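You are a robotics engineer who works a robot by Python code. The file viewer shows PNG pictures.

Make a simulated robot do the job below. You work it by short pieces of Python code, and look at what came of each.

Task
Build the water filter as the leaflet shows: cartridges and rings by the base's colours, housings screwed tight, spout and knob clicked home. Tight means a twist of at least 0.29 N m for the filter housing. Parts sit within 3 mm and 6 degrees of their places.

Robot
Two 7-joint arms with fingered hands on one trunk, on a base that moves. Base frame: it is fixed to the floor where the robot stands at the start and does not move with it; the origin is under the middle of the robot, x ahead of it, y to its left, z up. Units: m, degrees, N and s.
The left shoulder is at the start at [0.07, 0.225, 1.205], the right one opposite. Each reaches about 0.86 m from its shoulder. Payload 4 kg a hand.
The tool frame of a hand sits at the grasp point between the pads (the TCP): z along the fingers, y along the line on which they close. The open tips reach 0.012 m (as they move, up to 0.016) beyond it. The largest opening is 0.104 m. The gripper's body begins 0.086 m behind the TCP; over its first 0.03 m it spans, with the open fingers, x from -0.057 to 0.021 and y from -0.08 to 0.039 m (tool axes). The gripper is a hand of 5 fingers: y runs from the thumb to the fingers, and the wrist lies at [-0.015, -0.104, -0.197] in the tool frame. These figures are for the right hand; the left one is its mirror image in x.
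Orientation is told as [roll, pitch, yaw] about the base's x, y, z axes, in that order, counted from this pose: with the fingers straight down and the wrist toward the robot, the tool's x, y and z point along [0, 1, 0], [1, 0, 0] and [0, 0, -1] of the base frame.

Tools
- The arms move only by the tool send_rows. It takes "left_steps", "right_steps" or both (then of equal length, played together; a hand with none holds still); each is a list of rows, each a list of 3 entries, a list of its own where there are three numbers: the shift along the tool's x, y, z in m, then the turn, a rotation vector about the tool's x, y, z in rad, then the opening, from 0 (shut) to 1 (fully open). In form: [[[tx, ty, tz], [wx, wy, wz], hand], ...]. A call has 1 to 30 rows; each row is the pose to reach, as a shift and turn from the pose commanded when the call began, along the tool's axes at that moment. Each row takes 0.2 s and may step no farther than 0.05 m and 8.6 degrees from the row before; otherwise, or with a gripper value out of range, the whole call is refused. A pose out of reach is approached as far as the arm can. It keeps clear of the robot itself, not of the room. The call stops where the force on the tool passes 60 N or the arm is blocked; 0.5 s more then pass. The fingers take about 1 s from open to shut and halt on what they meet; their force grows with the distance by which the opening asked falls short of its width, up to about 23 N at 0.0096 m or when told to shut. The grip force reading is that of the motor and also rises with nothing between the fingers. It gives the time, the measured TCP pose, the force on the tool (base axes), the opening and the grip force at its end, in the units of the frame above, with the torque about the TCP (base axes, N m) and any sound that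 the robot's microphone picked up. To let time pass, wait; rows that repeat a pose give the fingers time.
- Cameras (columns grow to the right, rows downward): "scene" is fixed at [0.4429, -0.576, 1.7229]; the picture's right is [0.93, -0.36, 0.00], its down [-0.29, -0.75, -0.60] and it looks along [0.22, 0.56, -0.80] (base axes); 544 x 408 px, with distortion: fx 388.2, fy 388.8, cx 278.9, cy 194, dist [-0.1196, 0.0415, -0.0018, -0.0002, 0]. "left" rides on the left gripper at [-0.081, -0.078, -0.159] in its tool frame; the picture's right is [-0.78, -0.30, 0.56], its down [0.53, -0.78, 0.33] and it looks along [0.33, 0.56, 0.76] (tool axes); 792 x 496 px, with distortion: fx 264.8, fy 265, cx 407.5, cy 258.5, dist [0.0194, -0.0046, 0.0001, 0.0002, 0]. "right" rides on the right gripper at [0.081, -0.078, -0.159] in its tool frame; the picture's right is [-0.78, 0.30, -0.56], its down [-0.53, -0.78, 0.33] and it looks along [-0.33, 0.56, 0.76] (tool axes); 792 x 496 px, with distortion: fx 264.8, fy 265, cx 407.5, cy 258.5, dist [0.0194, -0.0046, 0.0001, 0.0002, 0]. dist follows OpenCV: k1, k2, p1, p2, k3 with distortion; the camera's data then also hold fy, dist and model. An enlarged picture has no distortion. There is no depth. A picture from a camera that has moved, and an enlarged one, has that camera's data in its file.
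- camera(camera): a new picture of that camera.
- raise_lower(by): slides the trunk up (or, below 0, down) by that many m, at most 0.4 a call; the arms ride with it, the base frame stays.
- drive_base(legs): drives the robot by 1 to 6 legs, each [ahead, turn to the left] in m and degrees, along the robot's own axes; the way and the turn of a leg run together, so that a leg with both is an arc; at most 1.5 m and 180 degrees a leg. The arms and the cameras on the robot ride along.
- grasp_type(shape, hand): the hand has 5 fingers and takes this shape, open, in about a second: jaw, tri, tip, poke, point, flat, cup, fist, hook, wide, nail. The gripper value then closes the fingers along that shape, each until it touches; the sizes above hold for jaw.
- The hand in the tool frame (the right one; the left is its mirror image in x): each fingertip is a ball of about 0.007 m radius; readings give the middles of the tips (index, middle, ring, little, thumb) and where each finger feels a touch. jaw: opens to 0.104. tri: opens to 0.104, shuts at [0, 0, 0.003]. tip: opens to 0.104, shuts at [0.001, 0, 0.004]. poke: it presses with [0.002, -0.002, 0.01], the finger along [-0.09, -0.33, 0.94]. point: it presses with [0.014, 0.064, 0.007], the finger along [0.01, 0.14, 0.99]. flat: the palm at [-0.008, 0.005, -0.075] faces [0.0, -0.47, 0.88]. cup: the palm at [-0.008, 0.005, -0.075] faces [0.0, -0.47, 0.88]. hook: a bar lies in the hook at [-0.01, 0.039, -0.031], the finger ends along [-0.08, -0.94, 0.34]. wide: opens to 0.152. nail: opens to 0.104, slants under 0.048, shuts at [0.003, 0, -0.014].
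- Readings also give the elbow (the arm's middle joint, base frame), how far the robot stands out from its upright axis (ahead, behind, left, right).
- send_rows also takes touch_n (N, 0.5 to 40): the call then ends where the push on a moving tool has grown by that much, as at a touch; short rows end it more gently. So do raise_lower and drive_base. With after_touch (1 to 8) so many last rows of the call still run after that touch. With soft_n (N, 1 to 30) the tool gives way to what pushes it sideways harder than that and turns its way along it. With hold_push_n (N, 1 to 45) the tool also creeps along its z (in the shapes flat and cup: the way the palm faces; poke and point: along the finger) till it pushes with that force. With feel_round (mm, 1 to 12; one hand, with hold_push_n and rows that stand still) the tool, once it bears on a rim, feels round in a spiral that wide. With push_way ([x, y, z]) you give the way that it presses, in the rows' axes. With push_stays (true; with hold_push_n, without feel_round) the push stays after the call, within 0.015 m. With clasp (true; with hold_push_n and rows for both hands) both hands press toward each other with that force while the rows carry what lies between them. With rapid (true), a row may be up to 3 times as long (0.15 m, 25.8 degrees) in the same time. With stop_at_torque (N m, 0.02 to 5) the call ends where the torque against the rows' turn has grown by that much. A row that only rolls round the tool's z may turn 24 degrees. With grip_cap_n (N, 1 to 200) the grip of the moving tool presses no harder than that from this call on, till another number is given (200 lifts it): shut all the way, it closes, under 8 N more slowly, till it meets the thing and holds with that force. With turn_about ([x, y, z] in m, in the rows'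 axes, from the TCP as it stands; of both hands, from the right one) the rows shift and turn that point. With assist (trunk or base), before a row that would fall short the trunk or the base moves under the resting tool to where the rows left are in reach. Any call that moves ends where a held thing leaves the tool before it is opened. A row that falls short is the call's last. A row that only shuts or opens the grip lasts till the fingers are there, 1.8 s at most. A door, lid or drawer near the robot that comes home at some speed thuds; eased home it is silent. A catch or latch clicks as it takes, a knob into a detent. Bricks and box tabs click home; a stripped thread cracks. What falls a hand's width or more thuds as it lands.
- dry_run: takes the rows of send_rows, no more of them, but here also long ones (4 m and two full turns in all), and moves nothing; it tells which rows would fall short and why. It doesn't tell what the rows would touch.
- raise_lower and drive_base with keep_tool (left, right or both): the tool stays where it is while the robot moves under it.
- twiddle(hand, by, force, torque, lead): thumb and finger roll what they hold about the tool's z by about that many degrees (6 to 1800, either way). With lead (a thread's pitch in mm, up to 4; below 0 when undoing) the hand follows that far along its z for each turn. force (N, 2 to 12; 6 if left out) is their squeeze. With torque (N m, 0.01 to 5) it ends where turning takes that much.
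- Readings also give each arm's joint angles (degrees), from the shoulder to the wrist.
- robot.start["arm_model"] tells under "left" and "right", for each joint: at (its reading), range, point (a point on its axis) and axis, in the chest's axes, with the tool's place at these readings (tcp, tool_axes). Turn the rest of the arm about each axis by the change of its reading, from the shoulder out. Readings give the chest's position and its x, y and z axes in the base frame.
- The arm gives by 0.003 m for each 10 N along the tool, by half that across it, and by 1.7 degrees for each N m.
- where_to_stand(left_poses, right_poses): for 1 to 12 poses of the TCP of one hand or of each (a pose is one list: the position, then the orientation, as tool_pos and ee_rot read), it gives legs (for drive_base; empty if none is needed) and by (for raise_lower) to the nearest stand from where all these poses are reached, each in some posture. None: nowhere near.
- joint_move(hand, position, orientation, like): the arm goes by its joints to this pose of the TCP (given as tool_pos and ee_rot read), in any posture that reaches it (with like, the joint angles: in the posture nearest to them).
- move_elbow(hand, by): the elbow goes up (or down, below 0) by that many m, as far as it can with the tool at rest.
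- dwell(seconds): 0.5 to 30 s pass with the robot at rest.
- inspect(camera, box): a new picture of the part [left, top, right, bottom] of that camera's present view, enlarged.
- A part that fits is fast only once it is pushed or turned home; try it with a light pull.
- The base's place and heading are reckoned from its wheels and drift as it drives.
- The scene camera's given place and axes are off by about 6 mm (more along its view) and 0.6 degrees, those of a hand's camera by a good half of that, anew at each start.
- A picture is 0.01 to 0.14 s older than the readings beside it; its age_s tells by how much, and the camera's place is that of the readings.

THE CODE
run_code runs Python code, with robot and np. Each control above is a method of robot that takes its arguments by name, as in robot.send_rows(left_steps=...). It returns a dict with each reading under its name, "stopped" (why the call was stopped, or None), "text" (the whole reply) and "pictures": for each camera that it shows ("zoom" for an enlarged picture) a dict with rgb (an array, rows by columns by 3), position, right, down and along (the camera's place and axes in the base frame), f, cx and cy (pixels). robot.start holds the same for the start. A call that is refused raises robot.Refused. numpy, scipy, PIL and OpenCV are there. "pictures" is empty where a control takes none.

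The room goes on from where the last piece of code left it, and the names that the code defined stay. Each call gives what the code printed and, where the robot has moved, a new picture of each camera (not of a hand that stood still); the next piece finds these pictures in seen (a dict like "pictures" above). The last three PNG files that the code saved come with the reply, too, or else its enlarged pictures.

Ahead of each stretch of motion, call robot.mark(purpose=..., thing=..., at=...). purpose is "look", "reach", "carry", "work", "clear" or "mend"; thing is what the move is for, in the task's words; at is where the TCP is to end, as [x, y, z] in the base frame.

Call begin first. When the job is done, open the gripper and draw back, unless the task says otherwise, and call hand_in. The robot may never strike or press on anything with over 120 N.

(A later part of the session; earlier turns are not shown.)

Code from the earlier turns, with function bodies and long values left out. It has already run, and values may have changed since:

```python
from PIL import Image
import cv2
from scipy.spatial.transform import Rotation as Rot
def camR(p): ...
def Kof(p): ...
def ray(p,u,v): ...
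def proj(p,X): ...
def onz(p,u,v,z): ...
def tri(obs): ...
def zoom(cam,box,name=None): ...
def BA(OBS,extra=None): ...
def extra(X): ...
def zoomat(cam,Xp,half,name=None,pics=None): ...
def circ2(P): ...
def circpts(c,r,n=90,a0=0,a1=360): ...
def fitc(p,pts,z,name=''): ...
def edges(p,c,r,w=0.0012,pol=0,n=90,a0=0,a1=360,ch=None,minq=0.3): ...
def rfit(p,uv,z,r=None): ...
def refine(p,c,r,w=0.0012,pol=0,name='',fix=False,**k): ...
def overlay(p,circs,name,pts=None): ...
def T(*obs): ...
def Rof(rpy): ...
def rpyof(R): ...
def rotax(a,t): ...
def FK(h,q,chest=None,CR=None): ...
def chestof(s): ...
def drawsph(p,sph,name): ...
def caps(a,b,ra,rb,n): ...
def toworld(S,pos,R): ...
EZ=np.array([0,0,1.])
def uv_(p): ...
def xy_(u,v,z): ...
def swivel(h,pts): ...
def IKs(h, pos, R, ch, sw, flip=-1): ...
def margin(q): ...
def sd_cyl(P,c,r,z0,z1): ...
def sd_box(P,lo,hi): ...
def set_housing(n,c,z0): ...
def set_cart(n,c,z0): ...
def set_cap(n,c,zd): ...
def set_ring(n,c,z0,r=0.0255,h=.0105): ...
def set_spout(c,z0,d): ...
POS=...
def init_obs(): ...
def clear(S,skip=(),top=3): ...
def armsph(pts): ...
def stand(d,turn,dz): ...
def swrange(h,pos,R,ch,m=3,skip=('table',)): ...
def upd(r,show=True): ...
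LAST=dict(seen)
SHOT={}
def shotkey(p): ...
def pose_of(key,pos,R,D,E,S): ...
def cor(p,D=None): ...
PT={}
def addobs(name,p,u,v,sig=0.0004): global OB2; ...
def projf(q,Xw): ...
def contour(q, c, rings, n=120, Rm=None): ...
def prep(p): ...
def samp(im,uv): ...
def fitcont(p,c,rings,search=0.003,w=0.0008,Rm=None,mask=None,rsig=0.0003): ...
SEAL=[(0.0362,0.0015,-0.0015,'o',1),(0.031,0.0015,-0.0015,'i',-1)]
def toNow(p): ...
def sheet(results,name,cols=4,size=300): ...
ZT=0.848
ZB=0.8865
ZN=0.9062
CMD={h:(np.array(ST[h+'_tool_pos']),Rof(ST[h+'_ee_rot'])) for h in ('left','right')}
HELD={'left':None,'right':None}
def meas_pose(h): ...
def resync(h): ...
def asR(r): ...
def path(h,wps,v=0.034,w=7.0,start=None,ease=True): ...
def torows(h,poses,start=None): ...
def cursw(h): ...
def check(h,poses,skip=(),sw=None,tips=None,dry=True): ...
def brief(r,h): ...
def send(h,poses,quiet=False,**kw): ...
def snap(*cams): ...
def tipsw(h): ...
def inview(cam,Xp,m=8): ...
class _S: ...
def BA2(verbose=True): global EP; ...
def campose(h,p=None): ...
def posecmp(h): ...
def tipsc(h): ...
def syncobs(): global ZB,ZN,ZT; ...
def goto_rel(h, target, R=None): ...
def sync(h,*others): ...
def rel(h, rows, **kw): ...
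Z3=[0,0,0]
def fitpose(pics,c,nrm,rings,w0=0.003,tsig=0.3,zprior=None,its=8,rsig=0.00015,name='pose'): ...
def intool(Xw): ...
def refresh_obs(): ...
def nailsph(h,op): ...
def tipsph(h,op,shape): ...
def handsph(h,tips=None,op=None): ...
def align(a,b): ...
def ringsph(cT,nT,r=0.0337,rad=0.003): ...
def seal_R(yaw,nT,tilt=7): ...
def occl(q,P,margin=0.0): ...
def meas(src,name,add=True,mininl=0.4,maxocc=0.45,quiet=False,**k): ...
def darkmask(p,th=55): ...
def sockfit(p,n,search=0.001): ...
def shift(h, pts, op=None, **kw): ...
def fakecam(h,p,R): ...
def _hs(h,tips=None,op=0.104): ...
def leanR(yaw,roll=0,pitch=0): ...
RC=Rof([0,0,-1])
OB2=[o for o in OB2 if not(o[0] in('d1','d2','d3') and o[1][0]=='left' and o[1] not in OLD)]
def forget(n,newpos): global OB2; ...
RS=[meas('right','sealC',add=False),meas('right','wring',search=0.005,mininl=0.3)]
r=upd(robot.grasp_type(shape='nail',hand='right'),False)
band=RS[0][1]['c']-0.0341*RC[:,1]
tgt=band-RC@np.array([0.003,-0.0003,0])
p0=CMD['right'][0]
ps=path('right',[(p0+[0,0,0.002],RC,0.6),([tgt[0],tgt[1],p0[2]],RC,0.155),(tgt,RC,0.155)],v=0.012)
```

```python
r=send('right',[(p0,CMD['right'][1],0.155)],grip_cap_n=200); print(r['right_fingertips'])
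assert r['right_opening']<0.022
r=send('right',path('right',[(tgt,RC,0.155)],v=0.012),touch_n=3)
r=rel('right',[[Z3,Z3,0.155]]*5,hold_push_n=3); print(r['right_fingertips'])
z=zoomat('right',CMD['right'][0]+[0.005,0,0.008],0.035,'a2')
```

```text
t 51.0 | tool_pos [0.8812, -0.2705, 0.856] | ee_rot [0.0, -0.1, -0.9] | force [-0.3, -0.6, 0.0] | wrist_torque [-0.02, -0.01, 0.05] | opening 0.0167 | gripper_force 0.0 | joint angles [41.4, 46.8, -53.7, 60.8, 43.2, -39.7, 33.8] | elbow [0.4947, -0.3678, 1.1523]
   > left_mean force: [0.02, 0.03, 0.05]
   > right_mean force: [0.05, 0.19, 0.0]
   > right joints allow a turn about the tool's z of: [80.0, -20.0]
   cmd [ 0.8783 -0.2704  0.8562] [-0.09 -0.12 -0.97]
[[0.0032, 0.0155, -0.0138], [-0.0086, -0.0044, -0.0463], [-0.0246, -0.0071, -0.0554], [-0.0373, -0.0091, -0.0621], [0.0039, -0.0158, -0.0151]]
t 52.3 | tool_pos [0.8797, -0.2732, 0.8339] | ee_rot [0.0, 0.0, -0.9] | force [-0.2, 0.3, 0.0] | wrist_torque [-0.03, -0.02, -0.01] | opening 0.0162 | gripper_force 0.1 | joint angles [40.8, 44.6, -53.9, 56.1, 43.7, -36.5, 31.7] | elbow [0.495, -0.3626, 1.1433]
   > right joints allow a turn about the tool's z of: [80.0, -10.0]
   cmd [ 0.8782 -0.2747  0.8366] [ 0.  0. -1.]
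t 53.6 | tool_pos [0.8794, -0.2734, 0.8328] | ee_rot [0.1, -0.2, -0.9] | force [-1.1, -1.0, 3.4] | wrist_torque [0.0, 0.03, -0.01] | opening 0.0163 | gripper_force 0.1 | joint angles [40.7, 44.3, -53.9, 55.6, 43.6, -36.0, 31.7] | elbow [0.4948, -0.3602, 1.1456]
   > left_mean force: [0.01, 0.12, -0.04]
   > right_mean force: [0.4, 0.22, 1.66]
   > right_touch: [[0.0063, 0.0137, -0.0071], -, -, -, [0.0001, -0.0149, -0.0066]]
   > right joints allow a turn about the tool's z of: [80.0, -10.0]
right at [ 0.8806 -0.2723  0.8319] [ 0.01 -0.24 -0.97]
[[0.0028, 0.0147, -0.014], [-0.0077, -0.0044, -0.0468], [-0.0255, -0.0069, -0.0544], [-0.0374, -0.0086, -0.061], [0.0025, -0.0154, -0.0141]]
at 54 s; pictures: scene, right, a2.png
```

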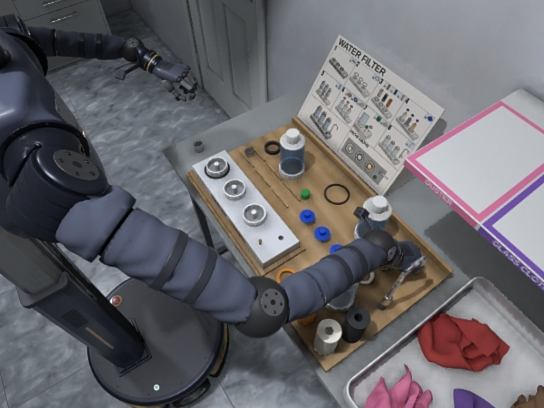

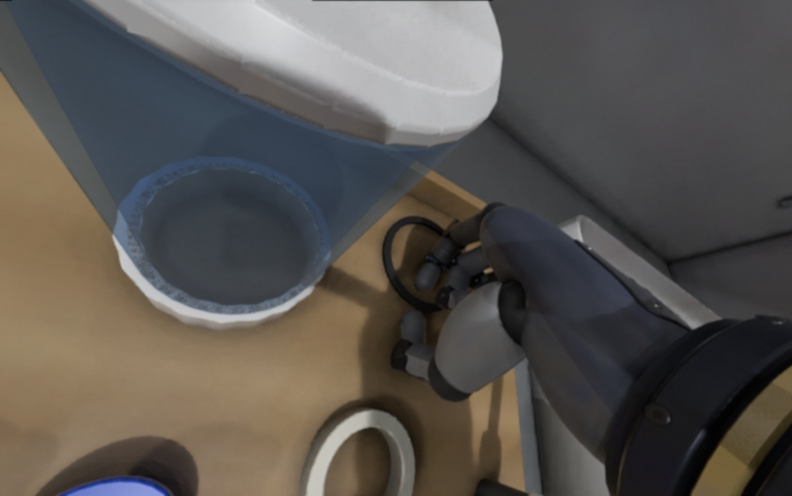

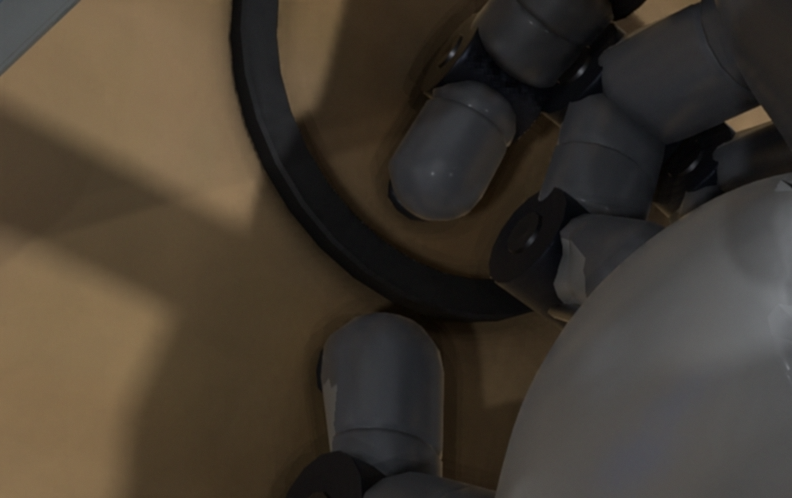

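```python
r=rel('right',[[Z3,Z3,0.0]]*3,hold_push_n=3,grip_cap_n=5); print(r['right_fingertips'])
robot.mark(purpose='carry',thing='seal ring onto the third socket',at=[0.555,-0.03,0.90])
r=rel('right',[[[0,0,-0.008*i],Z3,0.0] for i in range(1,5)]); print(r['right_fingertips'])
ph,Rh=campose('right')
z=zoomat('right',ph+Rh@np.array([0,0.03,-0.006]),0.05,'a1')
t=np.radians(5); c0=ph+Rh@np.array([0.004,0.032,-0.005]); n0=np.cos(t)*EZ+np.sin(t)*Rh[:,1]
cs,ns,out=fitpose([z],c0,n0,SEAL,w0=0.004); print(Rh.T@(cs-ph),Rh.T@ns); sheet(out,'a2',1,500)
```

```text
t 54.7 | tool_pos [0.8809, -0.2729, 0.8325] | ee_rot [0.1, -0.3, -0.9] | force [0.9, 0.4, 3.7] | wrist_torque [-0.03, -0.05, 0.0] | opening 0.0009 | gripper_force 4.8 | joint angles [40.7, 44.4, -53.8, 55.7, 43.5, -36.0, 31.8] | elbow [0.4948, -0.3602, 1.1456]
   > left_mean force: [-0.08, -0.3, 0.1]
   > right_mean force: [1.27, -0.76, 3.24]
   > right_touch: [[0.0064, 0.0075, -0.008], -, -, -, [0.001, -0.0045, -0.0109]]
   > right joints allow a turn about the tool's z of: [80.0, -10.0]
right at [ 0.8794 -0.2725  0.8337] [ 0.08 -0.35 -1.05]
[[0.0041, 0.0064, -0.0134], [-0.0077, -0.0044, -0.0468], [-0.0255, -0.0069, -0.0544], [-0.0374, -0.0086, -0.061], [0.0027, -0.0105, -0.0148]]
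t 56.1 | tool_pos [0.8784, -0.275, 0.8639] | ee_rot [0.2, 0.3, -1.1] | force [-0.6, -0.3, -0.4] | wrist_torque [0.02, 0.03, 0.02] | opening 0.001 | gripper_force 2.9 | joint angles [41.4, 47.7, -52.8, 61.8, 44.3, -40.7, 32.6] | elbow [0.493, -0.3761, 1.1585]
   > right_touch: [[0.0015, -0.0008, -0.0089], -, -, -, [0.0006, -0.0044, -0.0086]]
   > right joints allow a turn about the tool's z of: [80.0, -50.0]
right at [ 0.8783 -0.2741  0.8641] [ 0.22  0.12 -1.13]
[[0.0038, 0.0061, -0.0145], [-0.008, -0.0034, -0.0538], [-0.0252, -0.0044, -0.062], [-0.0371, -0.0071, -0.0682], [0.003, -0.01, -0.0147]]
pose c [ 0.9107 -0.2713  0.8714] n [0.0608 0.0382 0.9974] tilt 4.1 inl [np.float64(0.6)] dr [[-0.04, 0.04]]
[ 0.0035  0.0322 -0.0073] [ 0.0432  0.0579 -0.9974]
at 56 s; pictures: scene, right, a1.png, a2.png
```

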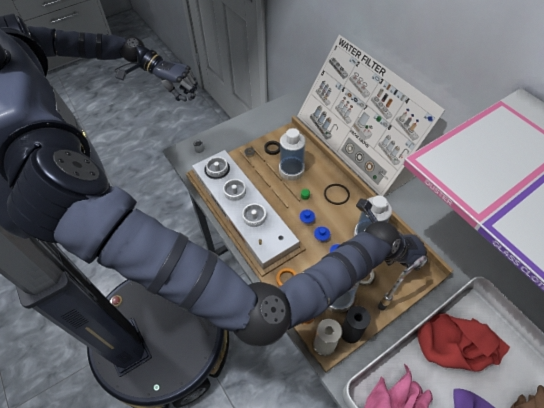

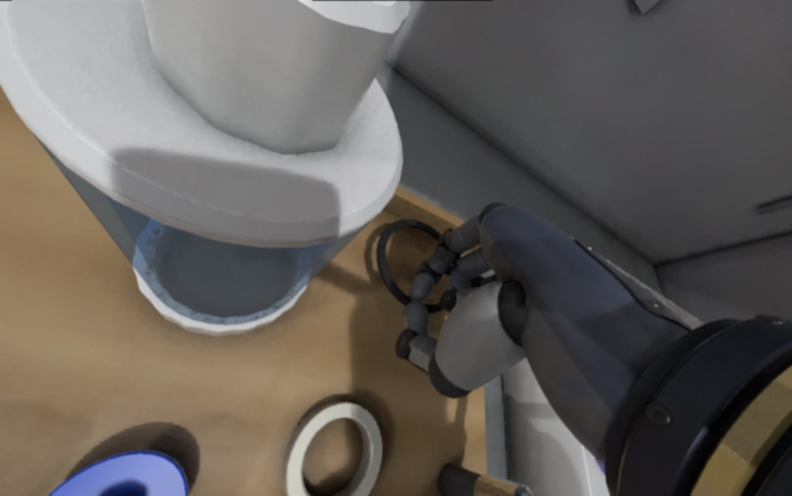

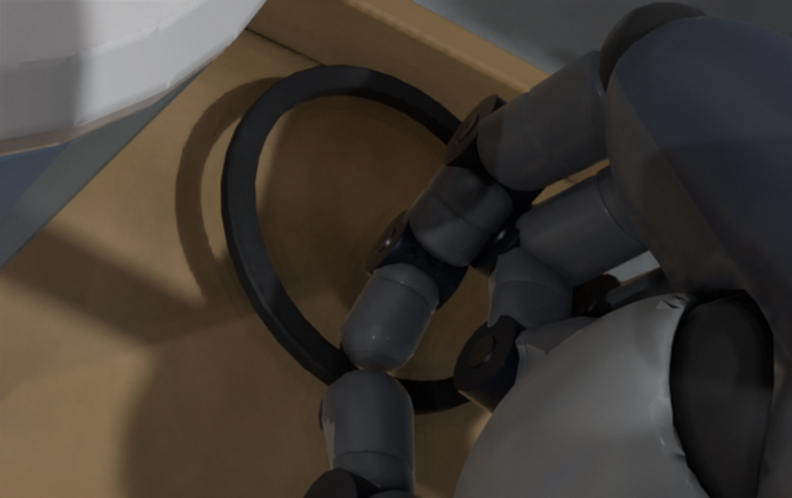

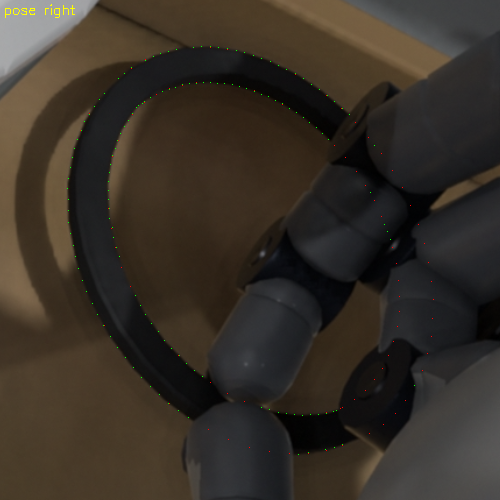

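```python
forget('sealC',PT['sealC']); 
ringc=Rh.T@(cs-ph); ringn=Rh.T@ns; HELD['right']=ringsph(ringc,ringn)
R3=seal_R(8,ringn,3.0); print(rpyof(R3))
hov=PT['n3']+[0,0,0.011]-R3@ringc
wps=[(xy_(0.787,-0.461,0.92),-1),(xy_(0.745,-0.44,1.005),-1),(xy_(0.69,-0.36,1.03),2),(xy_(0.57,-0.21,0.99),R3),(hov+[0,0,0.02],R3),(hov,R3)]
ps=path('right',wps,v=0.028)
for sw in (-45,-80): check('right',ps,sw=sw,dry=sw==-80)
```

```text
[ 2.4725 -0.3182  7.8636]
22 rows; clearance: [('hand', 'spout', 0.0069, 1, 5), ('held', 's3', 0.007, 21, 18), ('hand', 's3', 0.0095, 21, 21), ('held', 'wall', 0.019, 0, 19), ('held', 'base', 0.0261, 21, 18), ('held', 'h2', 0.0293, 4, 1)]
end q [  6.  39. -50. 130.  -4. -83.  67.]
22 rows; clearance: [('hand', 'spout', 0.0069, 1, 5), ('held', 's3', 0.007, 21, 18), ('hand', 's3', 0.0095, 21, 21), ('held', 'wall', 0.019, 0, 19), ('held', 'base', 0.0261, 21, 18), ('held', 'h2', 0.0293, 4, 1)]
end q [ 47.  49. -97. 130.   5. -83.  99.]
dry: every row is in reach
right fingertips at the last pose, as now bent (base frame): [[0.562, -0.033, 0.917], [0.555, -0.048, 0.956], [0.556, -0.066, 0.963], [0.555, -0.078, 0.969], [0.547, -0.037, 0.918]]
at 56 s; pictures: scene
```

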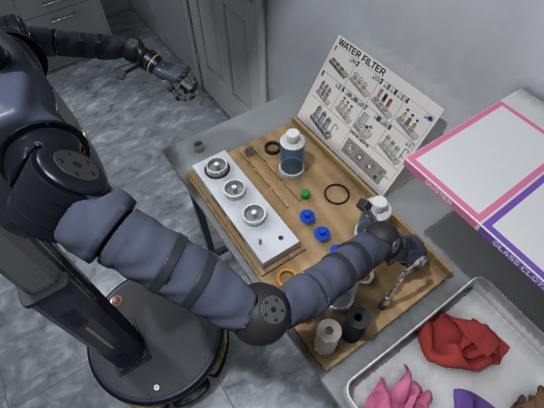

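```python
wps[0]=(xy_(0.792,-0.455,0.915),-1); wps[1]=(xy_(0.75,-0.432,1.005),-1)
ps=path('right',wps,v=0.028); check('right',ps,dry=False)
r=send('right',ps); sync('right','left','scene')
def seal_rel(h,n,others=('left',),c0=None,n0=None):
    ph,Rh=campose(h)
    pics=[zoomat(c_,PT[n]+[0,0,0.004],0.05 if c_==h else 0.04) for c_ in (h,)+tuple(others)]
    ks=[]
    for p in pics:
        try:
            k=sockfit(p,n,0.002); ks.append(k)
        except Exception as e: print('sockfit failed',e); ks.append(None)
    # tie each picture to this socket by a pure shift
    saved={}
    for p,k in zip(pics,ks):
        if k is None: continue
        key=shotkey(p); saved[key]=SHOT.get(key); s=SHOT.get(key,np.zeros(6)).copy(); s[:3]-=k[1]['c']-PT[n]
        if p['cam']!='scene': SHOT[key]=s
    cs,ns,out=fitpose(pics[:1],ph+Rh@ringc if c0 is None else c0,Rh@ringn if n0 is None else n0,SEAL,w0=0.004)
    Yw=Rof([0,0,rpyof(Rh)[2]]); print('own   rel (tool x,y,z) mm',(Yw.T@(cs-PT[n])*1000).round(2),Yw.T@ns)
    cs,ns,out=fitpose(pics,cs,ns,SEAL,w0=0.003)
    print('joint rel (tool x,y,z) mm',(Yw.T@(cs-PT[n])*1000).round(2),Yw.T@ns)
    sheet(out,'a3',3,450)
    for key,s in saved.items():
        if s is None: SHOT.pop(key,None)
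        else: SHOT[key]=s
    Image.fromarray(pics[0]['rgb']).save('a1.png'); Image.fromarray(pics[1]['rgb']).save('a2.png')
    return cs,ns,Yw
RS=[meas('right',n) for n in ('n1','n2','sealB','knob','d1','collar')]
cs,ns,Yw=seal_rel('right','n3')
```

```text
22 rows; clearance: [('held', 's3', 0.007, 21, 18), ('hand', 'spout', 0.0093, 0, 5), ('hand', 's3', 0.0095, 21, 21), ('held', 'wall', 0.0185, 0, 19), ('held', 'h2', 0.0224, 4, 1), ('held', 'base', 0.0261, 21, 18)]
end q [ 42.  49. -91. 130.   4. -83.  96.]
t 60.9 | tool_pos [0.5555, -0.0399, 0.9006] | ee_rot [2.3, -0.1, 7.9] | force [-0.2, 0.6, -0.1] | wrist_torque [-0.01, -0.05, 0.02] | opening 0.0 | gripper_force 2.8 | joint angles [21.7, 46.7, -68.8, 130.2, 0.0, -82.9, 81.2] | elbow [0.4232, -0.3837, 1.1048]
   > right_touch: [[0.0, -0.0003, -0.0078], -, -, -, [-0.0001, -0.0043, -0.0078]]
   > right joints allow a turn about the tool's z of: [40.0, -290.0]
   cmd [ 0.5562 -0.0367  0.9032] [ 2.47 -0.32  7.86]
right at [ 0.5548 -0.0381  0.9016] [ 2.16 -0.12  7.9 ]
n1 right d(mm) [-0.07 -0.72] dr [0.05 0.05] inl 0.70 
n2 right d(mm) [ 0.13 -0.86] dr [0.29 0.01] inl 0.85 
sealB right d(mm) [ 0.48 -0.99] dr [ 0.17 -0.18] inl 0.81 
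knob right d(mm) [-1.21 -0.78] dr [0.3] inl 0.38 REJECT
d1 right d(mm) [ 0.31 -1.29] dr [0.] inl 0.50 
collar right d(mm) [-0.2 -1.9] dr [0.19] inl 0.43 
n3 right offset [ 0.31 -1.89] [0.     0.7101 0.    ] inl 0.05
n3 left offset [1.71 1.39] [-0.0988 -0.0057 -0.264 ] inl 0.04
pose c [ 0.5864 -0.0298  0.9092] n [0.008  0.1257 0.992 ] tilt 7.2 inl [np.float64(0.62)] dr [[-0.08, 0.1]]
own   rel (tool x,y,z) mm [-0.55 -1.4  -9.38] [ 0.1234  0.0252 -0.992 ]
pose c [ 0.5862 -0.0298  0.9093] n [0.0088 0.1201 0.9927] tilt 6.9 inl [np.float64(0.62), np.float64(0.18)] dr [[-0.11, 0.07], [-0.03, -0.03]]
joint rel (tool x,y,z) mm [-0.49 -1.51 -9.47] [ 0.1178  0.0252 -0.9927]
at 61 s; pictures: scene, right, a3.png, a1.png, a2.png
```

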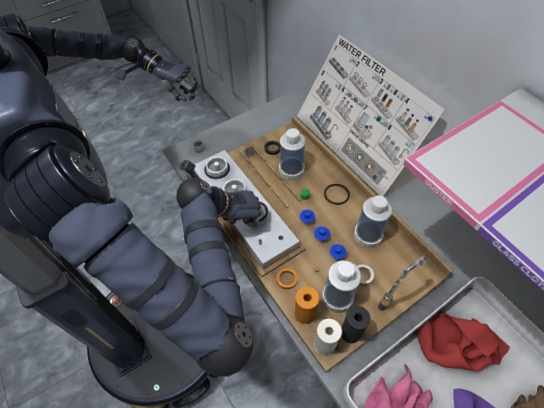

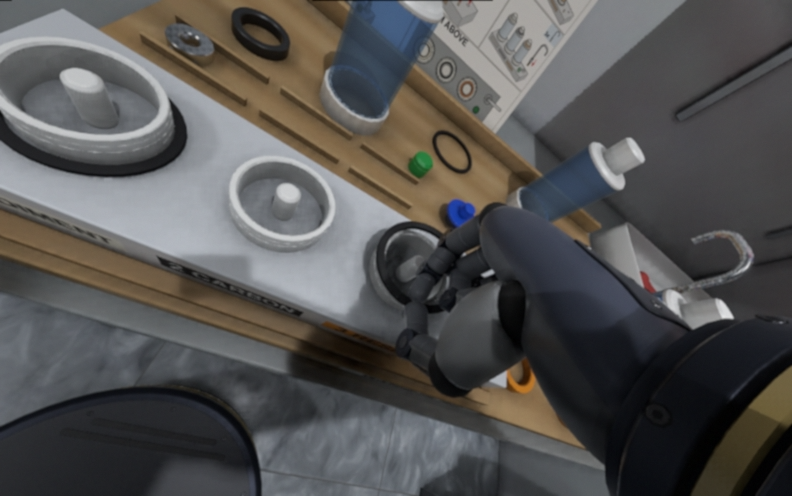

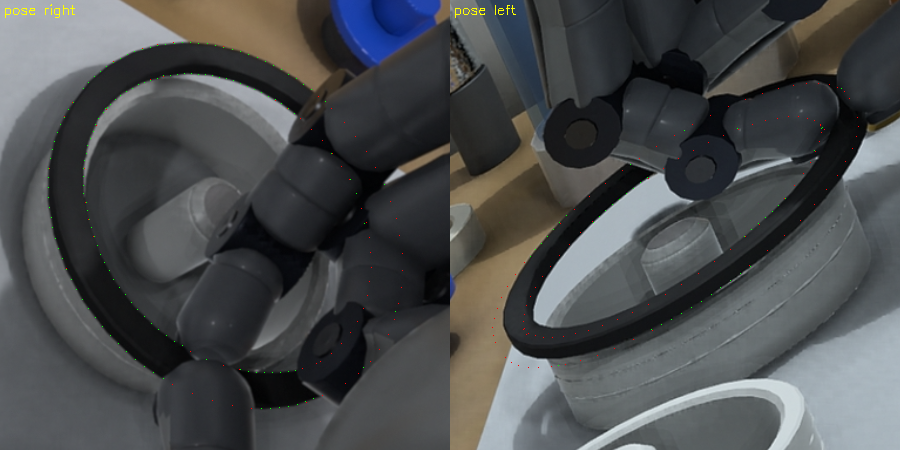

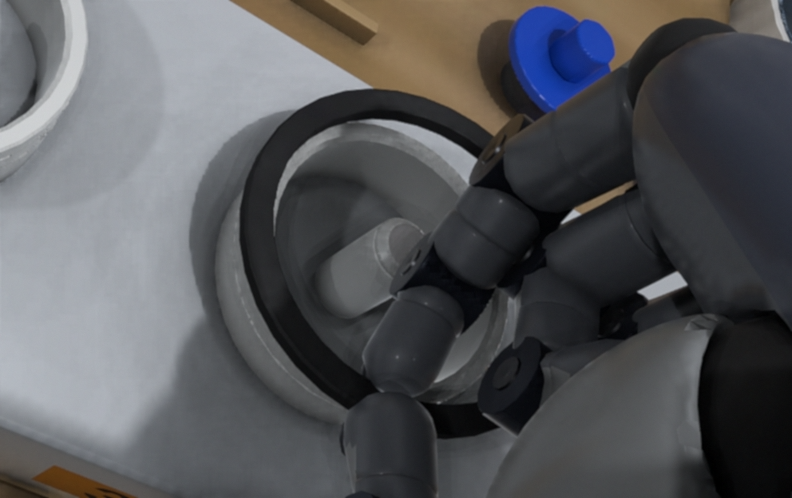

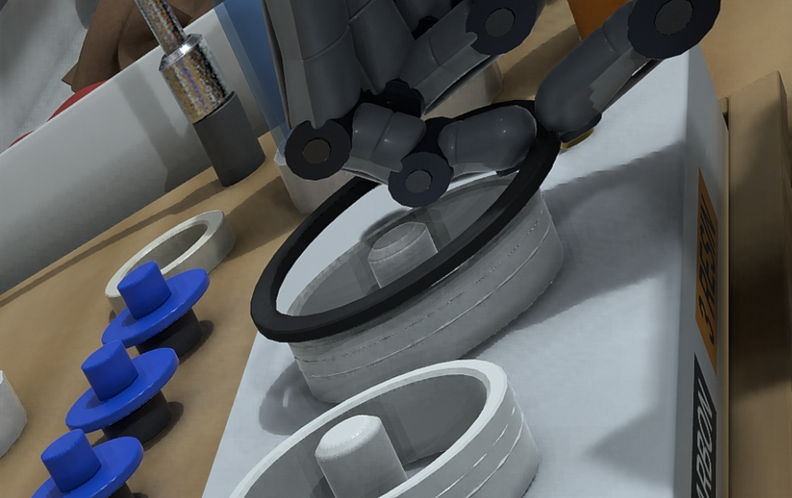

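```python
OB2=[o for o in OB2 if not(o[0]=='collar' and o[1]==shotkey(LAST['right']))]
RS=[meas('left',n,search=0.002) for n in ('n1','n2')]
BA2(['n1','n2','n3'])
def seal_rel(h,n,others=('left',),c0=None,n0=None):
    ph,Rh=campose(h)
    pics=[zoomat(c_,PT[n]+[0,0,0.004],0.05 if c_==h else 0.04) for c_ in (h,)+tuple(others)]
    cs,ns,out=fitpose(pics[:1],ph+Rh@ringc if c0 is None else c0,Rh@ringn if n0 is None else n0,SEAL,w0=0.004)
    Yw=Rof([0,0,rpyof(Rh)[2]]); print('own   rel (tool x,y,z) mm',(Yw.T@(cs-PT[n])*1000).round(2),Yw.T@ns)
    cs,ns,out=fitpose(pics,cs,ns,SEAL,w0=0.003)
    print('joint rel (tool x,y,z) mm',(Yw.T@(cs-PT[n])*1000).round(2),Yw.T@ns)
    for p,nm in zip(pics,('a1','a2')):
        im=p['rgb'].copy(); im=np.clip(im*1.4,0,255).astype(np.uint8); q=cor(p)
        for u,v in projf(q,contour(q,PT[n],[(0.0302,0,0,'t'),(0.0264,0,0,'t'),(0.0064,0,ZB-ZN,'n'),(0.0301,0,ZB-ZN,'n')],n=60)[0]): cv2.circle(im,(int(round(u)),int(round(v))),1,(255,0,0),-1)
        for u,v in projf(q,[o for o in out if o[1]['p'] is p][0][1]['P'][::2]): cv2.circle(im,(int(round(u)),int(round(v))),1,(0,255,0),-1)
        Image.fromarray(im).save(nm+'.png')
    return cs,ns,Yw
cs,ns,Yw=seal_rel('right','n3',c0=cs,n0=ns)
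```

```text
n1 left d(mm) [ 0.59 -1.89] dr [-0.22 -0.1 ] inl 0.64 
n2 left d(mm) [ 0.62 -2.15] dr [-0.   -0.42] inl 0.52 
n1 [0.5421 0.1656 0.8999] [0.1, 0.0, 0.0, 0.0, 0.1, 0.2, 0.0, 0.1, 0.1, 0.1, 0.1]
n2 [0.5646 0.0682 0.8999] [0.1, 0.1, 0.1, 0.1, 0.1, 0.1, 0.0, 0.0, 0.1, 0.0, 0.0, 0.0]
n3 [ 0.5872 -0.0292  0.8999] [0.0, 0.0, 0.1, 0.1, 0.1, 0.0, 0.0, 0.0, 0.2, 0.0]
cost 41.7 EP [-0.0016  0.0016 -0.      0.0042]
{'scene': array([ 0.0043, -0.0037, -0.0032,  0.0049, -0.0013,  0.0072]), 'left': array([ 0.0015, -0.0006,  0.    , -0.0048, -0.0034, -0.0021]), 'right': array([-0.0024,  0.0018,  0.0067, -0.0036, -0.0008,  0.0023])}
shots [('l', [-0.1, -0.2, -0.1, 0.3, 0.2, -0.2]), ('r', [-0.0, 0.2, -0.4, 0.1, 0.3, -0.3]), ('r', [0.0, -0.0, 0.0, -0.0, -0.0, 0.0]), ('r', [0.3, 0.4, -0.0, 0.3, 0.1, -0.0]), ('l', [0.1, 0.3, -0.4, 0.3, 0.1, 0.2])]
pose c [ 0.5864 -0.0309  0.9088] n [0.0079 0.1263 0.992 ] tilt 7.3 inl [np.float64(0.61)] dr [[-0.08, 0.1]]
own   rel (tool x,y,z) mm [-1.56 -1.02 -8.92] [ 0.124   0.0252 -0.992 ]
pose c [ 0.5866 -0.031   0.9084] n [0.0063 0.1223 0.9925] tilt 7.0 inl [np.float64(0.62), np.float64(0.55)] dr [[-0.06, 0.1], [0.02, -0.13]]
joint rel (tool x,y,z) mm [-1.66 -0.84 -8.57] [ 0.1203  0.023  -0.9925]
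at 61 s; pictures: a1.png, a2.png
```

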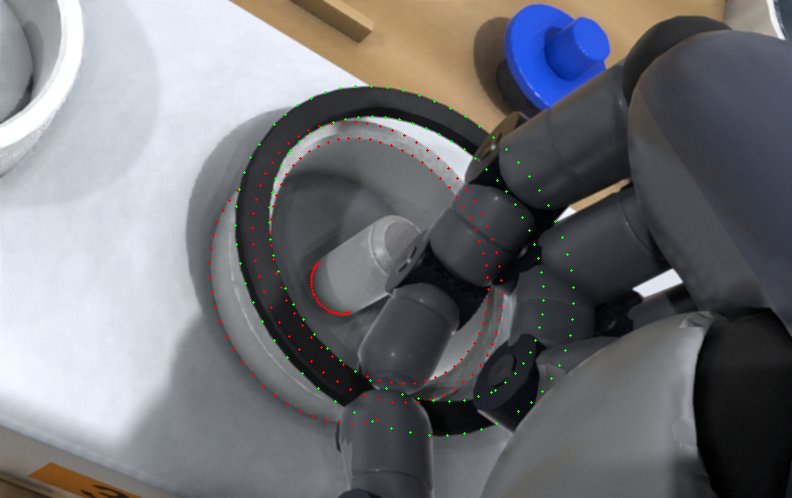

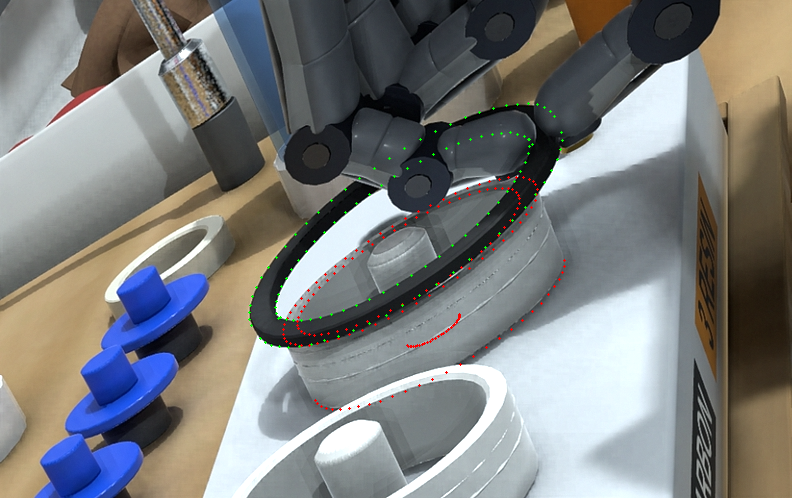

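```python
def seal_adjust(h,n,cs,ns,height,tilt=2.0,bias=0.0):
    global ringc,ringn
    ph,Rh=campose(h); Yw=Rof([0,0,rpyof(Rh)[2]]); t=np.radians(tilt)
    s=SHOT.get(shotkey(LAST[h]),np.zeros(6)); pht=ph+s[:3]
    A=align(ns,np.cos(t)*EZ+np.sin(t)*Yw[:,1]); goal=PT[n]+[0,0,height]+bias*Yw[:,1]
    ringc=Rh.T@(cs-pht); ringn=Rh.T@ns
    Rn=A@Rh; pn=goal-Rn@ringc-s[:3]
    CMD[h]=(ph,Rh); print('move',(pn-ph)*1000,'turn',np.degrees(Rot.from_matrix(A).as_rotvec()))
    return pn,Rn
pn,Rn=seal_adjust('right','n3',cs,ns,0.0045)
mid=(CMD['right'][0]*0.3+pn*0.7); mid[2]=(CMD['right'][0][2]+pn[2])/2
r=send('right',[(mid,Rot.from_rotvec(0.7*Rot.from_matrix(Rn@CMD['right'][1].T).as_rotvec()).as_matrix()@CMD['right'][1],0.0),(pn,Rn,0.0)])
sync('right','left')
RS=[meas('left',n,search=0.002) for n in ('n1','n2')]+[meas('right',n) for n in ('n1','n2','sealB')]
BA2(False)
cs,ns,Yw=seal_rel('right','n3')
```

```text
move [ 0.3834  2.6863 -3.9181] turn [ 6.7485  1.6091 -0.2411]
t 61.7 | tool_pos [0.5578, -0.0351, 0.8982] | ee_rot [9.2, 0.3, 8.0] | force [0.0, -0.3, 0.0] | wrist_torque [0.02, 0.02, 0.03] | opening 0.0 | gripper_force 3.1 | joint angles [19.5, 50.2, -66.6, 129.7, 1.6, -73.2, 84.6] | elbow [0.4142, -0.4021, 1.1143]
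   > right_touch: [[0.0011, 0.0005, -0.0077], -, -, -, [0.0003, -0.0045, -0.0072]]
   > right joints allow a turn about the tool's z of: [50.0, -70.0]
   cmd [ 0.5552 -0.0354  0.8977] [9.06 0.56 7.68]
right at [ 0.5562 -0.035   0.8977] [9.05 0.31 7.99]
n1 left d(mm) [ 0.34 -1.1 ] dr [-0.14 -0.18] inl 0.68 
n2 left d(mm) [ 0.6  -1.65] dr [ 0.2  -0.09] inl 0.50 
n1 right d(mm) [-0.83 -1.48] dr [-0.17 -0.18] inl 0.72 
n2 right d(mm) [-0.73 -0.85] dr [ 0.03 -0.22] inl 0.84 
sealB right d(mm) [-1.63 -0.26] dr [-0.12 -0.39] inl 0.86 
pose c [ 0.5879 -0.0287  0.9054] n [0.0297 0.0053 0.9995] tilt 1.7 inl [np.float64(0.6)] dr [[-0.07, 0.09]]
own   rel (tool x,y,z) mm [ 0.36  0.98 -5.51] [ 0.0011  0.0301 -0.9995]
pose c [ 0.5879 -0.0287  0.9052] n [0.0316 0.0013 0.9995] tilt 1.8 inl [np.float64(0.6), np.float64(0.43)] dr [[-0.05, 0.11], [0.04, -0.12]]
joint rel (tool x,y,z) mm [ 0.35  1.02 -5.37] [-0.0031  0.0315 -0.9995]
at 62 s; pictures: scene, right, a1.png, a2.png
```

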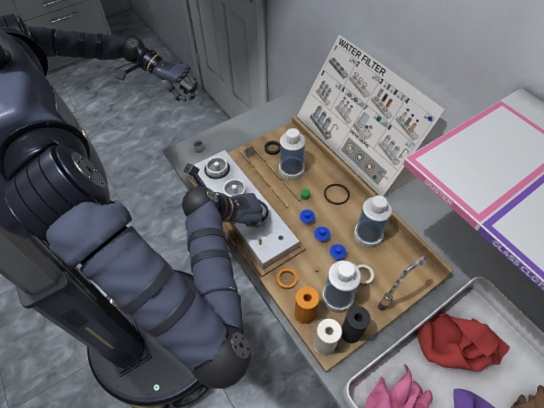

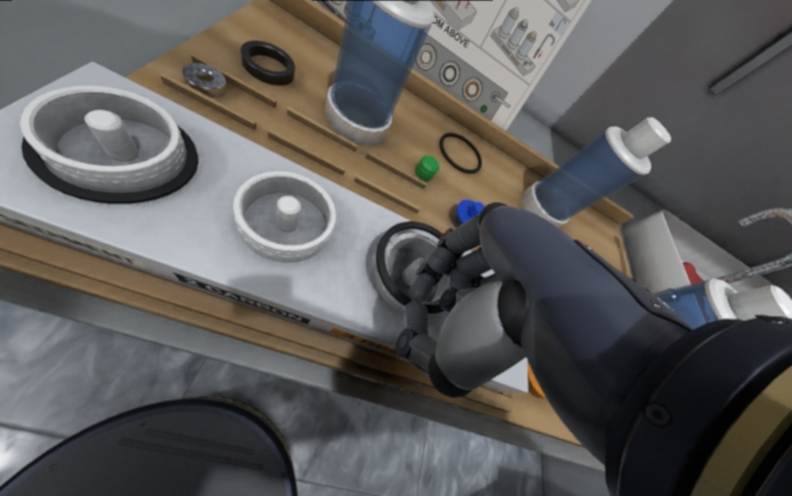

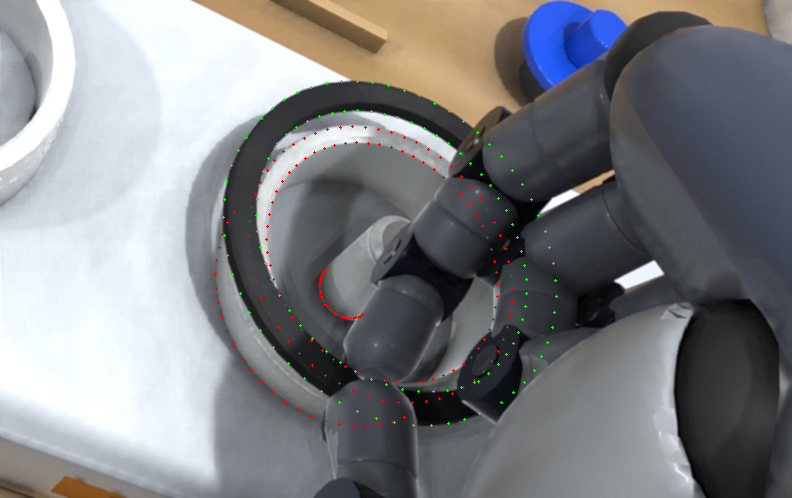

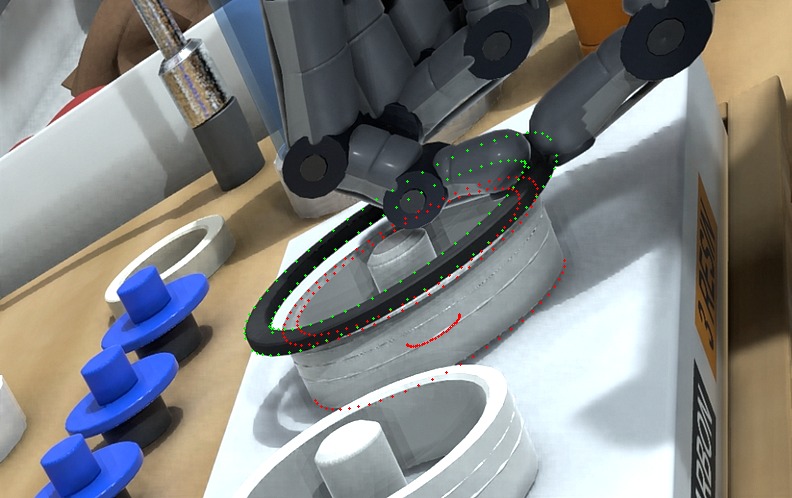

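```python
def seal_measure(h,n,refs_l,refs_r,c0=None,n0=None):
    snap('left','right')
    for m in refs_l: meas('left',m,search=0.002)
    for m in refs_r: meas('right',m,search=0.002)
    BA2(False)
    return seal_rel(h,n,c0=c0,n0=n0)
d=-0.00035*Yw[:,0]-0.0011*Yw[:,1]-0.001*EZ
r=shift('right',[d])
cs,ns,Yw=seal_measure('right','n3',('n1','n2'),('n1','n2','sealB'),cs+d,ns)
e=(Yw.T@(cs-PT['n3']))[:2]
if np.linalg.norm(e)<0.00065:
    r=rel('right',[[Z3,Z3,0.09]]); snap('left')
    z=zoomat('right',PT['n3']-[0,0,0.005],0.05,'a1'); z_=zoomat('left',PT['n3']-[0,0,0.005],0.04,'a2')
```

```text
t 62.1 | tool_pos [0.5568, -0.0349, 0.8986] | ee_rot [9.2, 0.3, 8.0] | force [1.0, -0.9, 0.1] | wrist_torque [-0.01, 0.01, -0.05] | opening 0.0 | gripper_force 3.3 | joint angles [19.3, 50.3, -66.6, 129.9, 1.3, -73.3, 84.7] | elbow [0.4164, -0.4012, 1.1126]
   > right_touch: [[0.0013, -0.0001, -0.0091], -, -, -, [-0.0003, -0.0039, -0.0084]]
   > right joints allow a turn about the tool's z of: [50.0, -70.0]
right at [ 0.5547 -0.0346  0.8965] [9.08 0.25 7.94]
n1 left d(mm) [ 0.37 -1.1 ] dr [-0.16 -0.19] inl 0.66 
n2 left d(mm) [ 0.57 -1.48] dr [0.26 0.01] inl 0.51 
n1 right d(mm) [-1.22 -1.44] dr [-0.28 -0.28] inl 0.72 
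n2 right d(mm) [-1.32 -0.44] dr [-0.09 -0.33] inl 0.83 
sealB right d(mm) [-2.75  0.34] dr [-0.19 -0.43] inl 0.86 
pose c [ 0.5865 -0.0286  0.905 ] n [0.0282 0.0048 0.9996] tilt 1.6 inl [np.float64(0.63)] dr [[-0.07, 0.08]]
own   rel (tool x,y,z) mm [ 0.51 -0.14 -5.11] [ 0.0008  0.0286 -0.9996]
pose c [ 0.5863 -0.0286  0.9054] n [0.0322 0.0053 0.9995] tilt 1.9 inl [np.float64(0.62), np.float64(0.43)] dr [[-0.08, 0.09], [0.06, -0.12]]
joint rel (tool x,y,z) mm [ 0.59 -0.39 -5.48] [ 0.0008  0.0326 -0.9995]
at 62 s; pictures: scene, a1.png, a2.png
```

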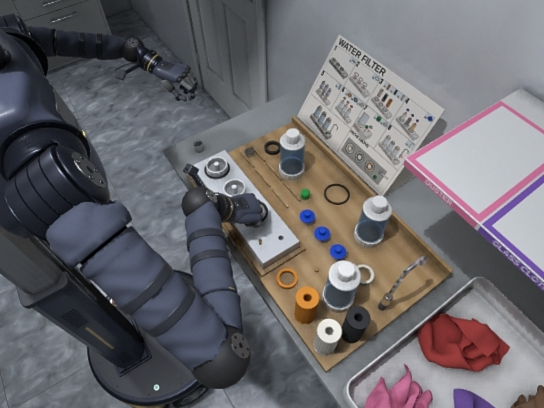

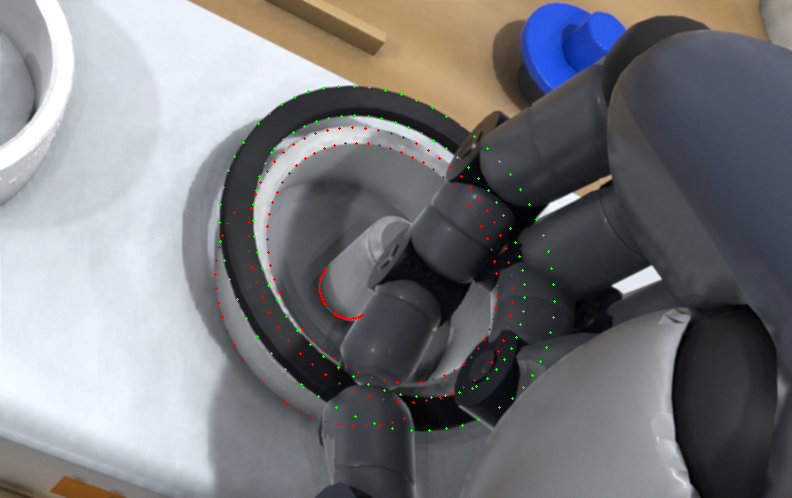

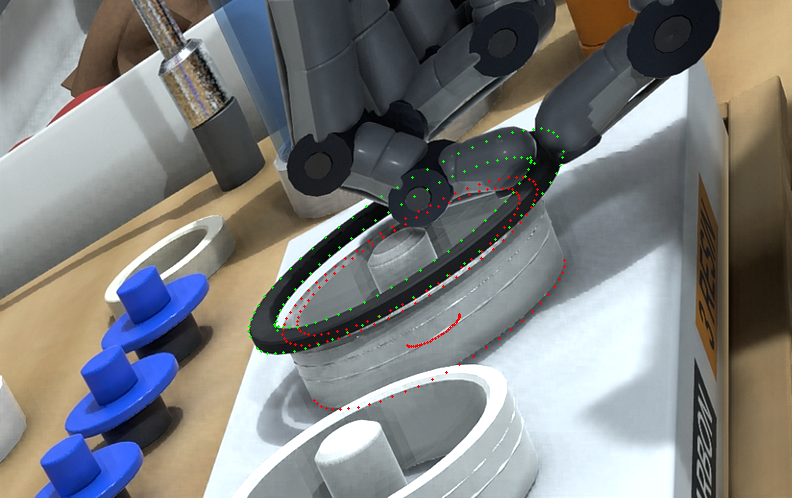

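```python
d=(CMD['right'][1].T@(-0.0002*Yw[:,0]-0.001*EZ)).tolist()
r=rel('right',[[d,Z3,0.0],[d,Z3,0.09]]); snap('left')
z=zoomat('right',PT['n3']-[0,0,0.005],0.05,'a1'); z_=zoomat('left',PT['n3']-[0,0,0.005],0.04,'a2')
```

```text
t 63.6 | tool_pos [0.5557, -0.0358, 0.8972] | ee_rot [9.1, 0.3, 8.0] | force [-0.3, 0.6, 0.8] | wrist_torque [-0.05, -0.02, -0.01] | opening 0.01 | gripper_force 0.0 | joint angles [19.2, 50.2, -66.7, 129.8, 1.2, -73.2, 84.7] | elbow [0.4164, -0.4012, 1.1126]
   > right joints allow a turn about the tool's z of: [50.0, -70.0]
right at [ 0.5571 -0.0356  0.8968] [9.14 0.06 7.96]
at 64 s; pictures: scene, right, a1.png, a2.png
```

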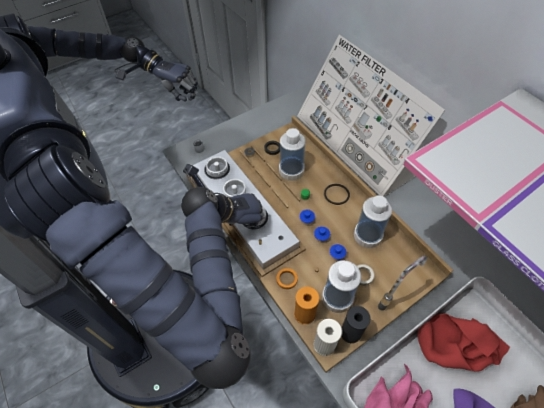

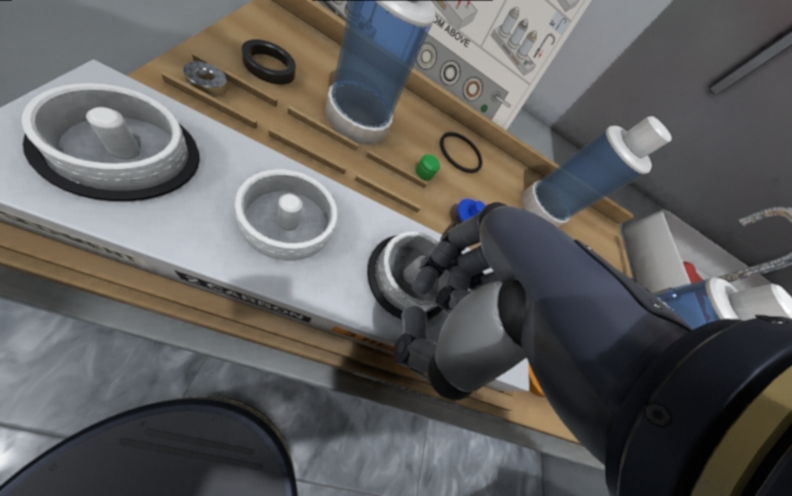

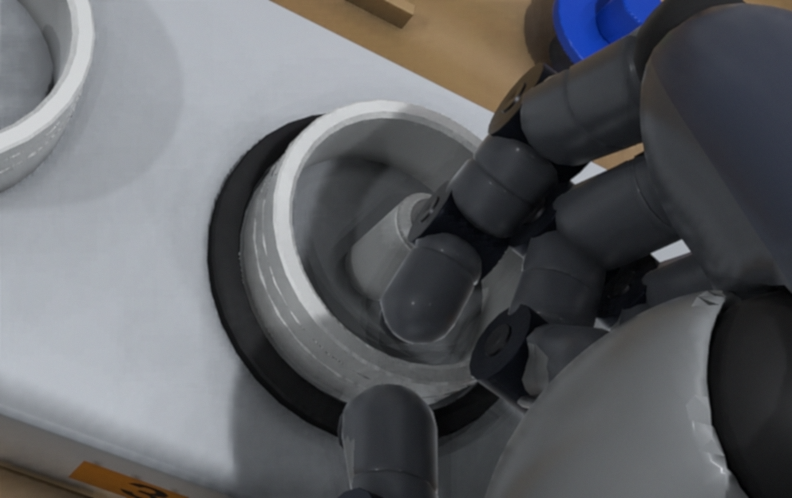

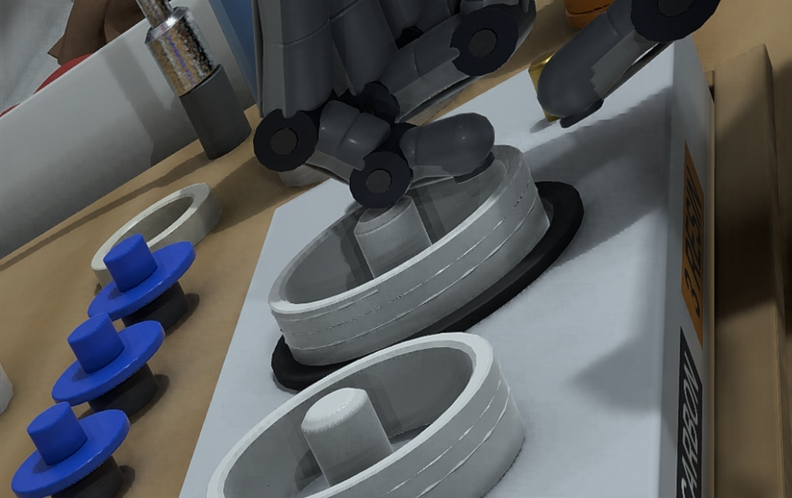

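```python
HELD['right']=None
RB=Rof([0,0,17]); band=PT['sealB']-0.0341*RB[:,1]
tgt=band-RB@np.array([0.0025,-0.001,0]); tgt[2]=ZT-0.0075+0.004
p0,R_=CMD['right']
ps=path('right',[(p0+[0.003,0,0.018],R_,0.10),(xy_(0.70,-0.195,0.91),RB,0.155),(tgt+[0,0,0.022],RB,0.155),(tgt,RB,0.155)],v=0.03)
check('right',ps)
robot.mark(purpose='reach',thing='seal ring (middle)',at=tgt.tolist())
r=send('right',ps)
r=rel('right',[[Z3,Z3,0.155]]*6,hold_push_n=3); print(r['right_fingertips'])
z=zoomat('right',CMD['right'][0]+[0.005,0,0.008],0.035,'a2')
```

```text
12 rows; clearance: [('hand', 'table', 0.0038, 11, 19), ('hand', 's3', 0.0089, 0, 20), ('hand', 'cap1', 0.0179, 11, 32), ('hand', 'knob', 0.0282, 11, 32), ('hand', 'base', 0.0314, 0, 19), ('hand', 'stem', 0.0494, 0, 45)]
end q [ 40.  32. -61.  75.  25. -49.  45.]
dry: every row is in reach
right fingertips at the last pose, as now bent (base frame): [[0.817, -0.022, 0.849], [0.805, -0.037, 0.884], [0.807, -0.055, 0.892], [0.809, -0.065, 0.899], [0.793, -0.03, 0.851]]
t 66.5 | tool_pos [0.8077, -0.0289, 0.8341] | ee_rot [0.2, 0.4, 16.8] | force [-0.9, 0.4, 1.3] | wrist_torque [-0.02, 0.02, 0.03] | opening 0.0152 | gripper_force 0.0 | joint angles [43.4, 32.4, -66.6, 74.4, 27.0, -47.6, 48.2] | elbow [0.5134, -0.2972, 1.1211]
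   > right joints allow a turn about the tool's z of: [100.0, -30.0]
   cmd [ 0.8069 -0.0282  0.8376] [ 0.  0. 17.]
t 68.0 | tool_pos [0.8069, -0.0277, 0.832] | ee_rot [0.2, 0.3, 16.9] | force [0.2, -0.4, 2.4] | wrist_torque [0.06, -0.03, 0.01] | opening 0.016 | gripper_force 0.0 | joint angles [43.2, 32.3, -66.5, 74.3, 26.6, -47.4, 48.4] | elbow [0.5159, -0.2938, 1.1204]
   > left_mean force: [-0.31, 0.02, 0.04]
   > right_mean force: [0.66, -0.32, 2.06]
   > right_touch: [[0.0055, 0.0163, -0.0066], -, -, -, -]
   > right joints allow a turn about the tool's z of: [100.0, -30.0]
right at [ 0.8071 -0.0275  0.8336] [ 0.12  0.23 16.76]
[[0.0035, 0.0144, -0.0143], [-0.0076, -0.0035, -0.0468], [-0.0248, -0.0069, -0.056], [-0.0376, -0.0076, -0.0622], [0.0019, -0.0167, -0.0145]]
at 68 s; pictures: scene, right, a2.png
```

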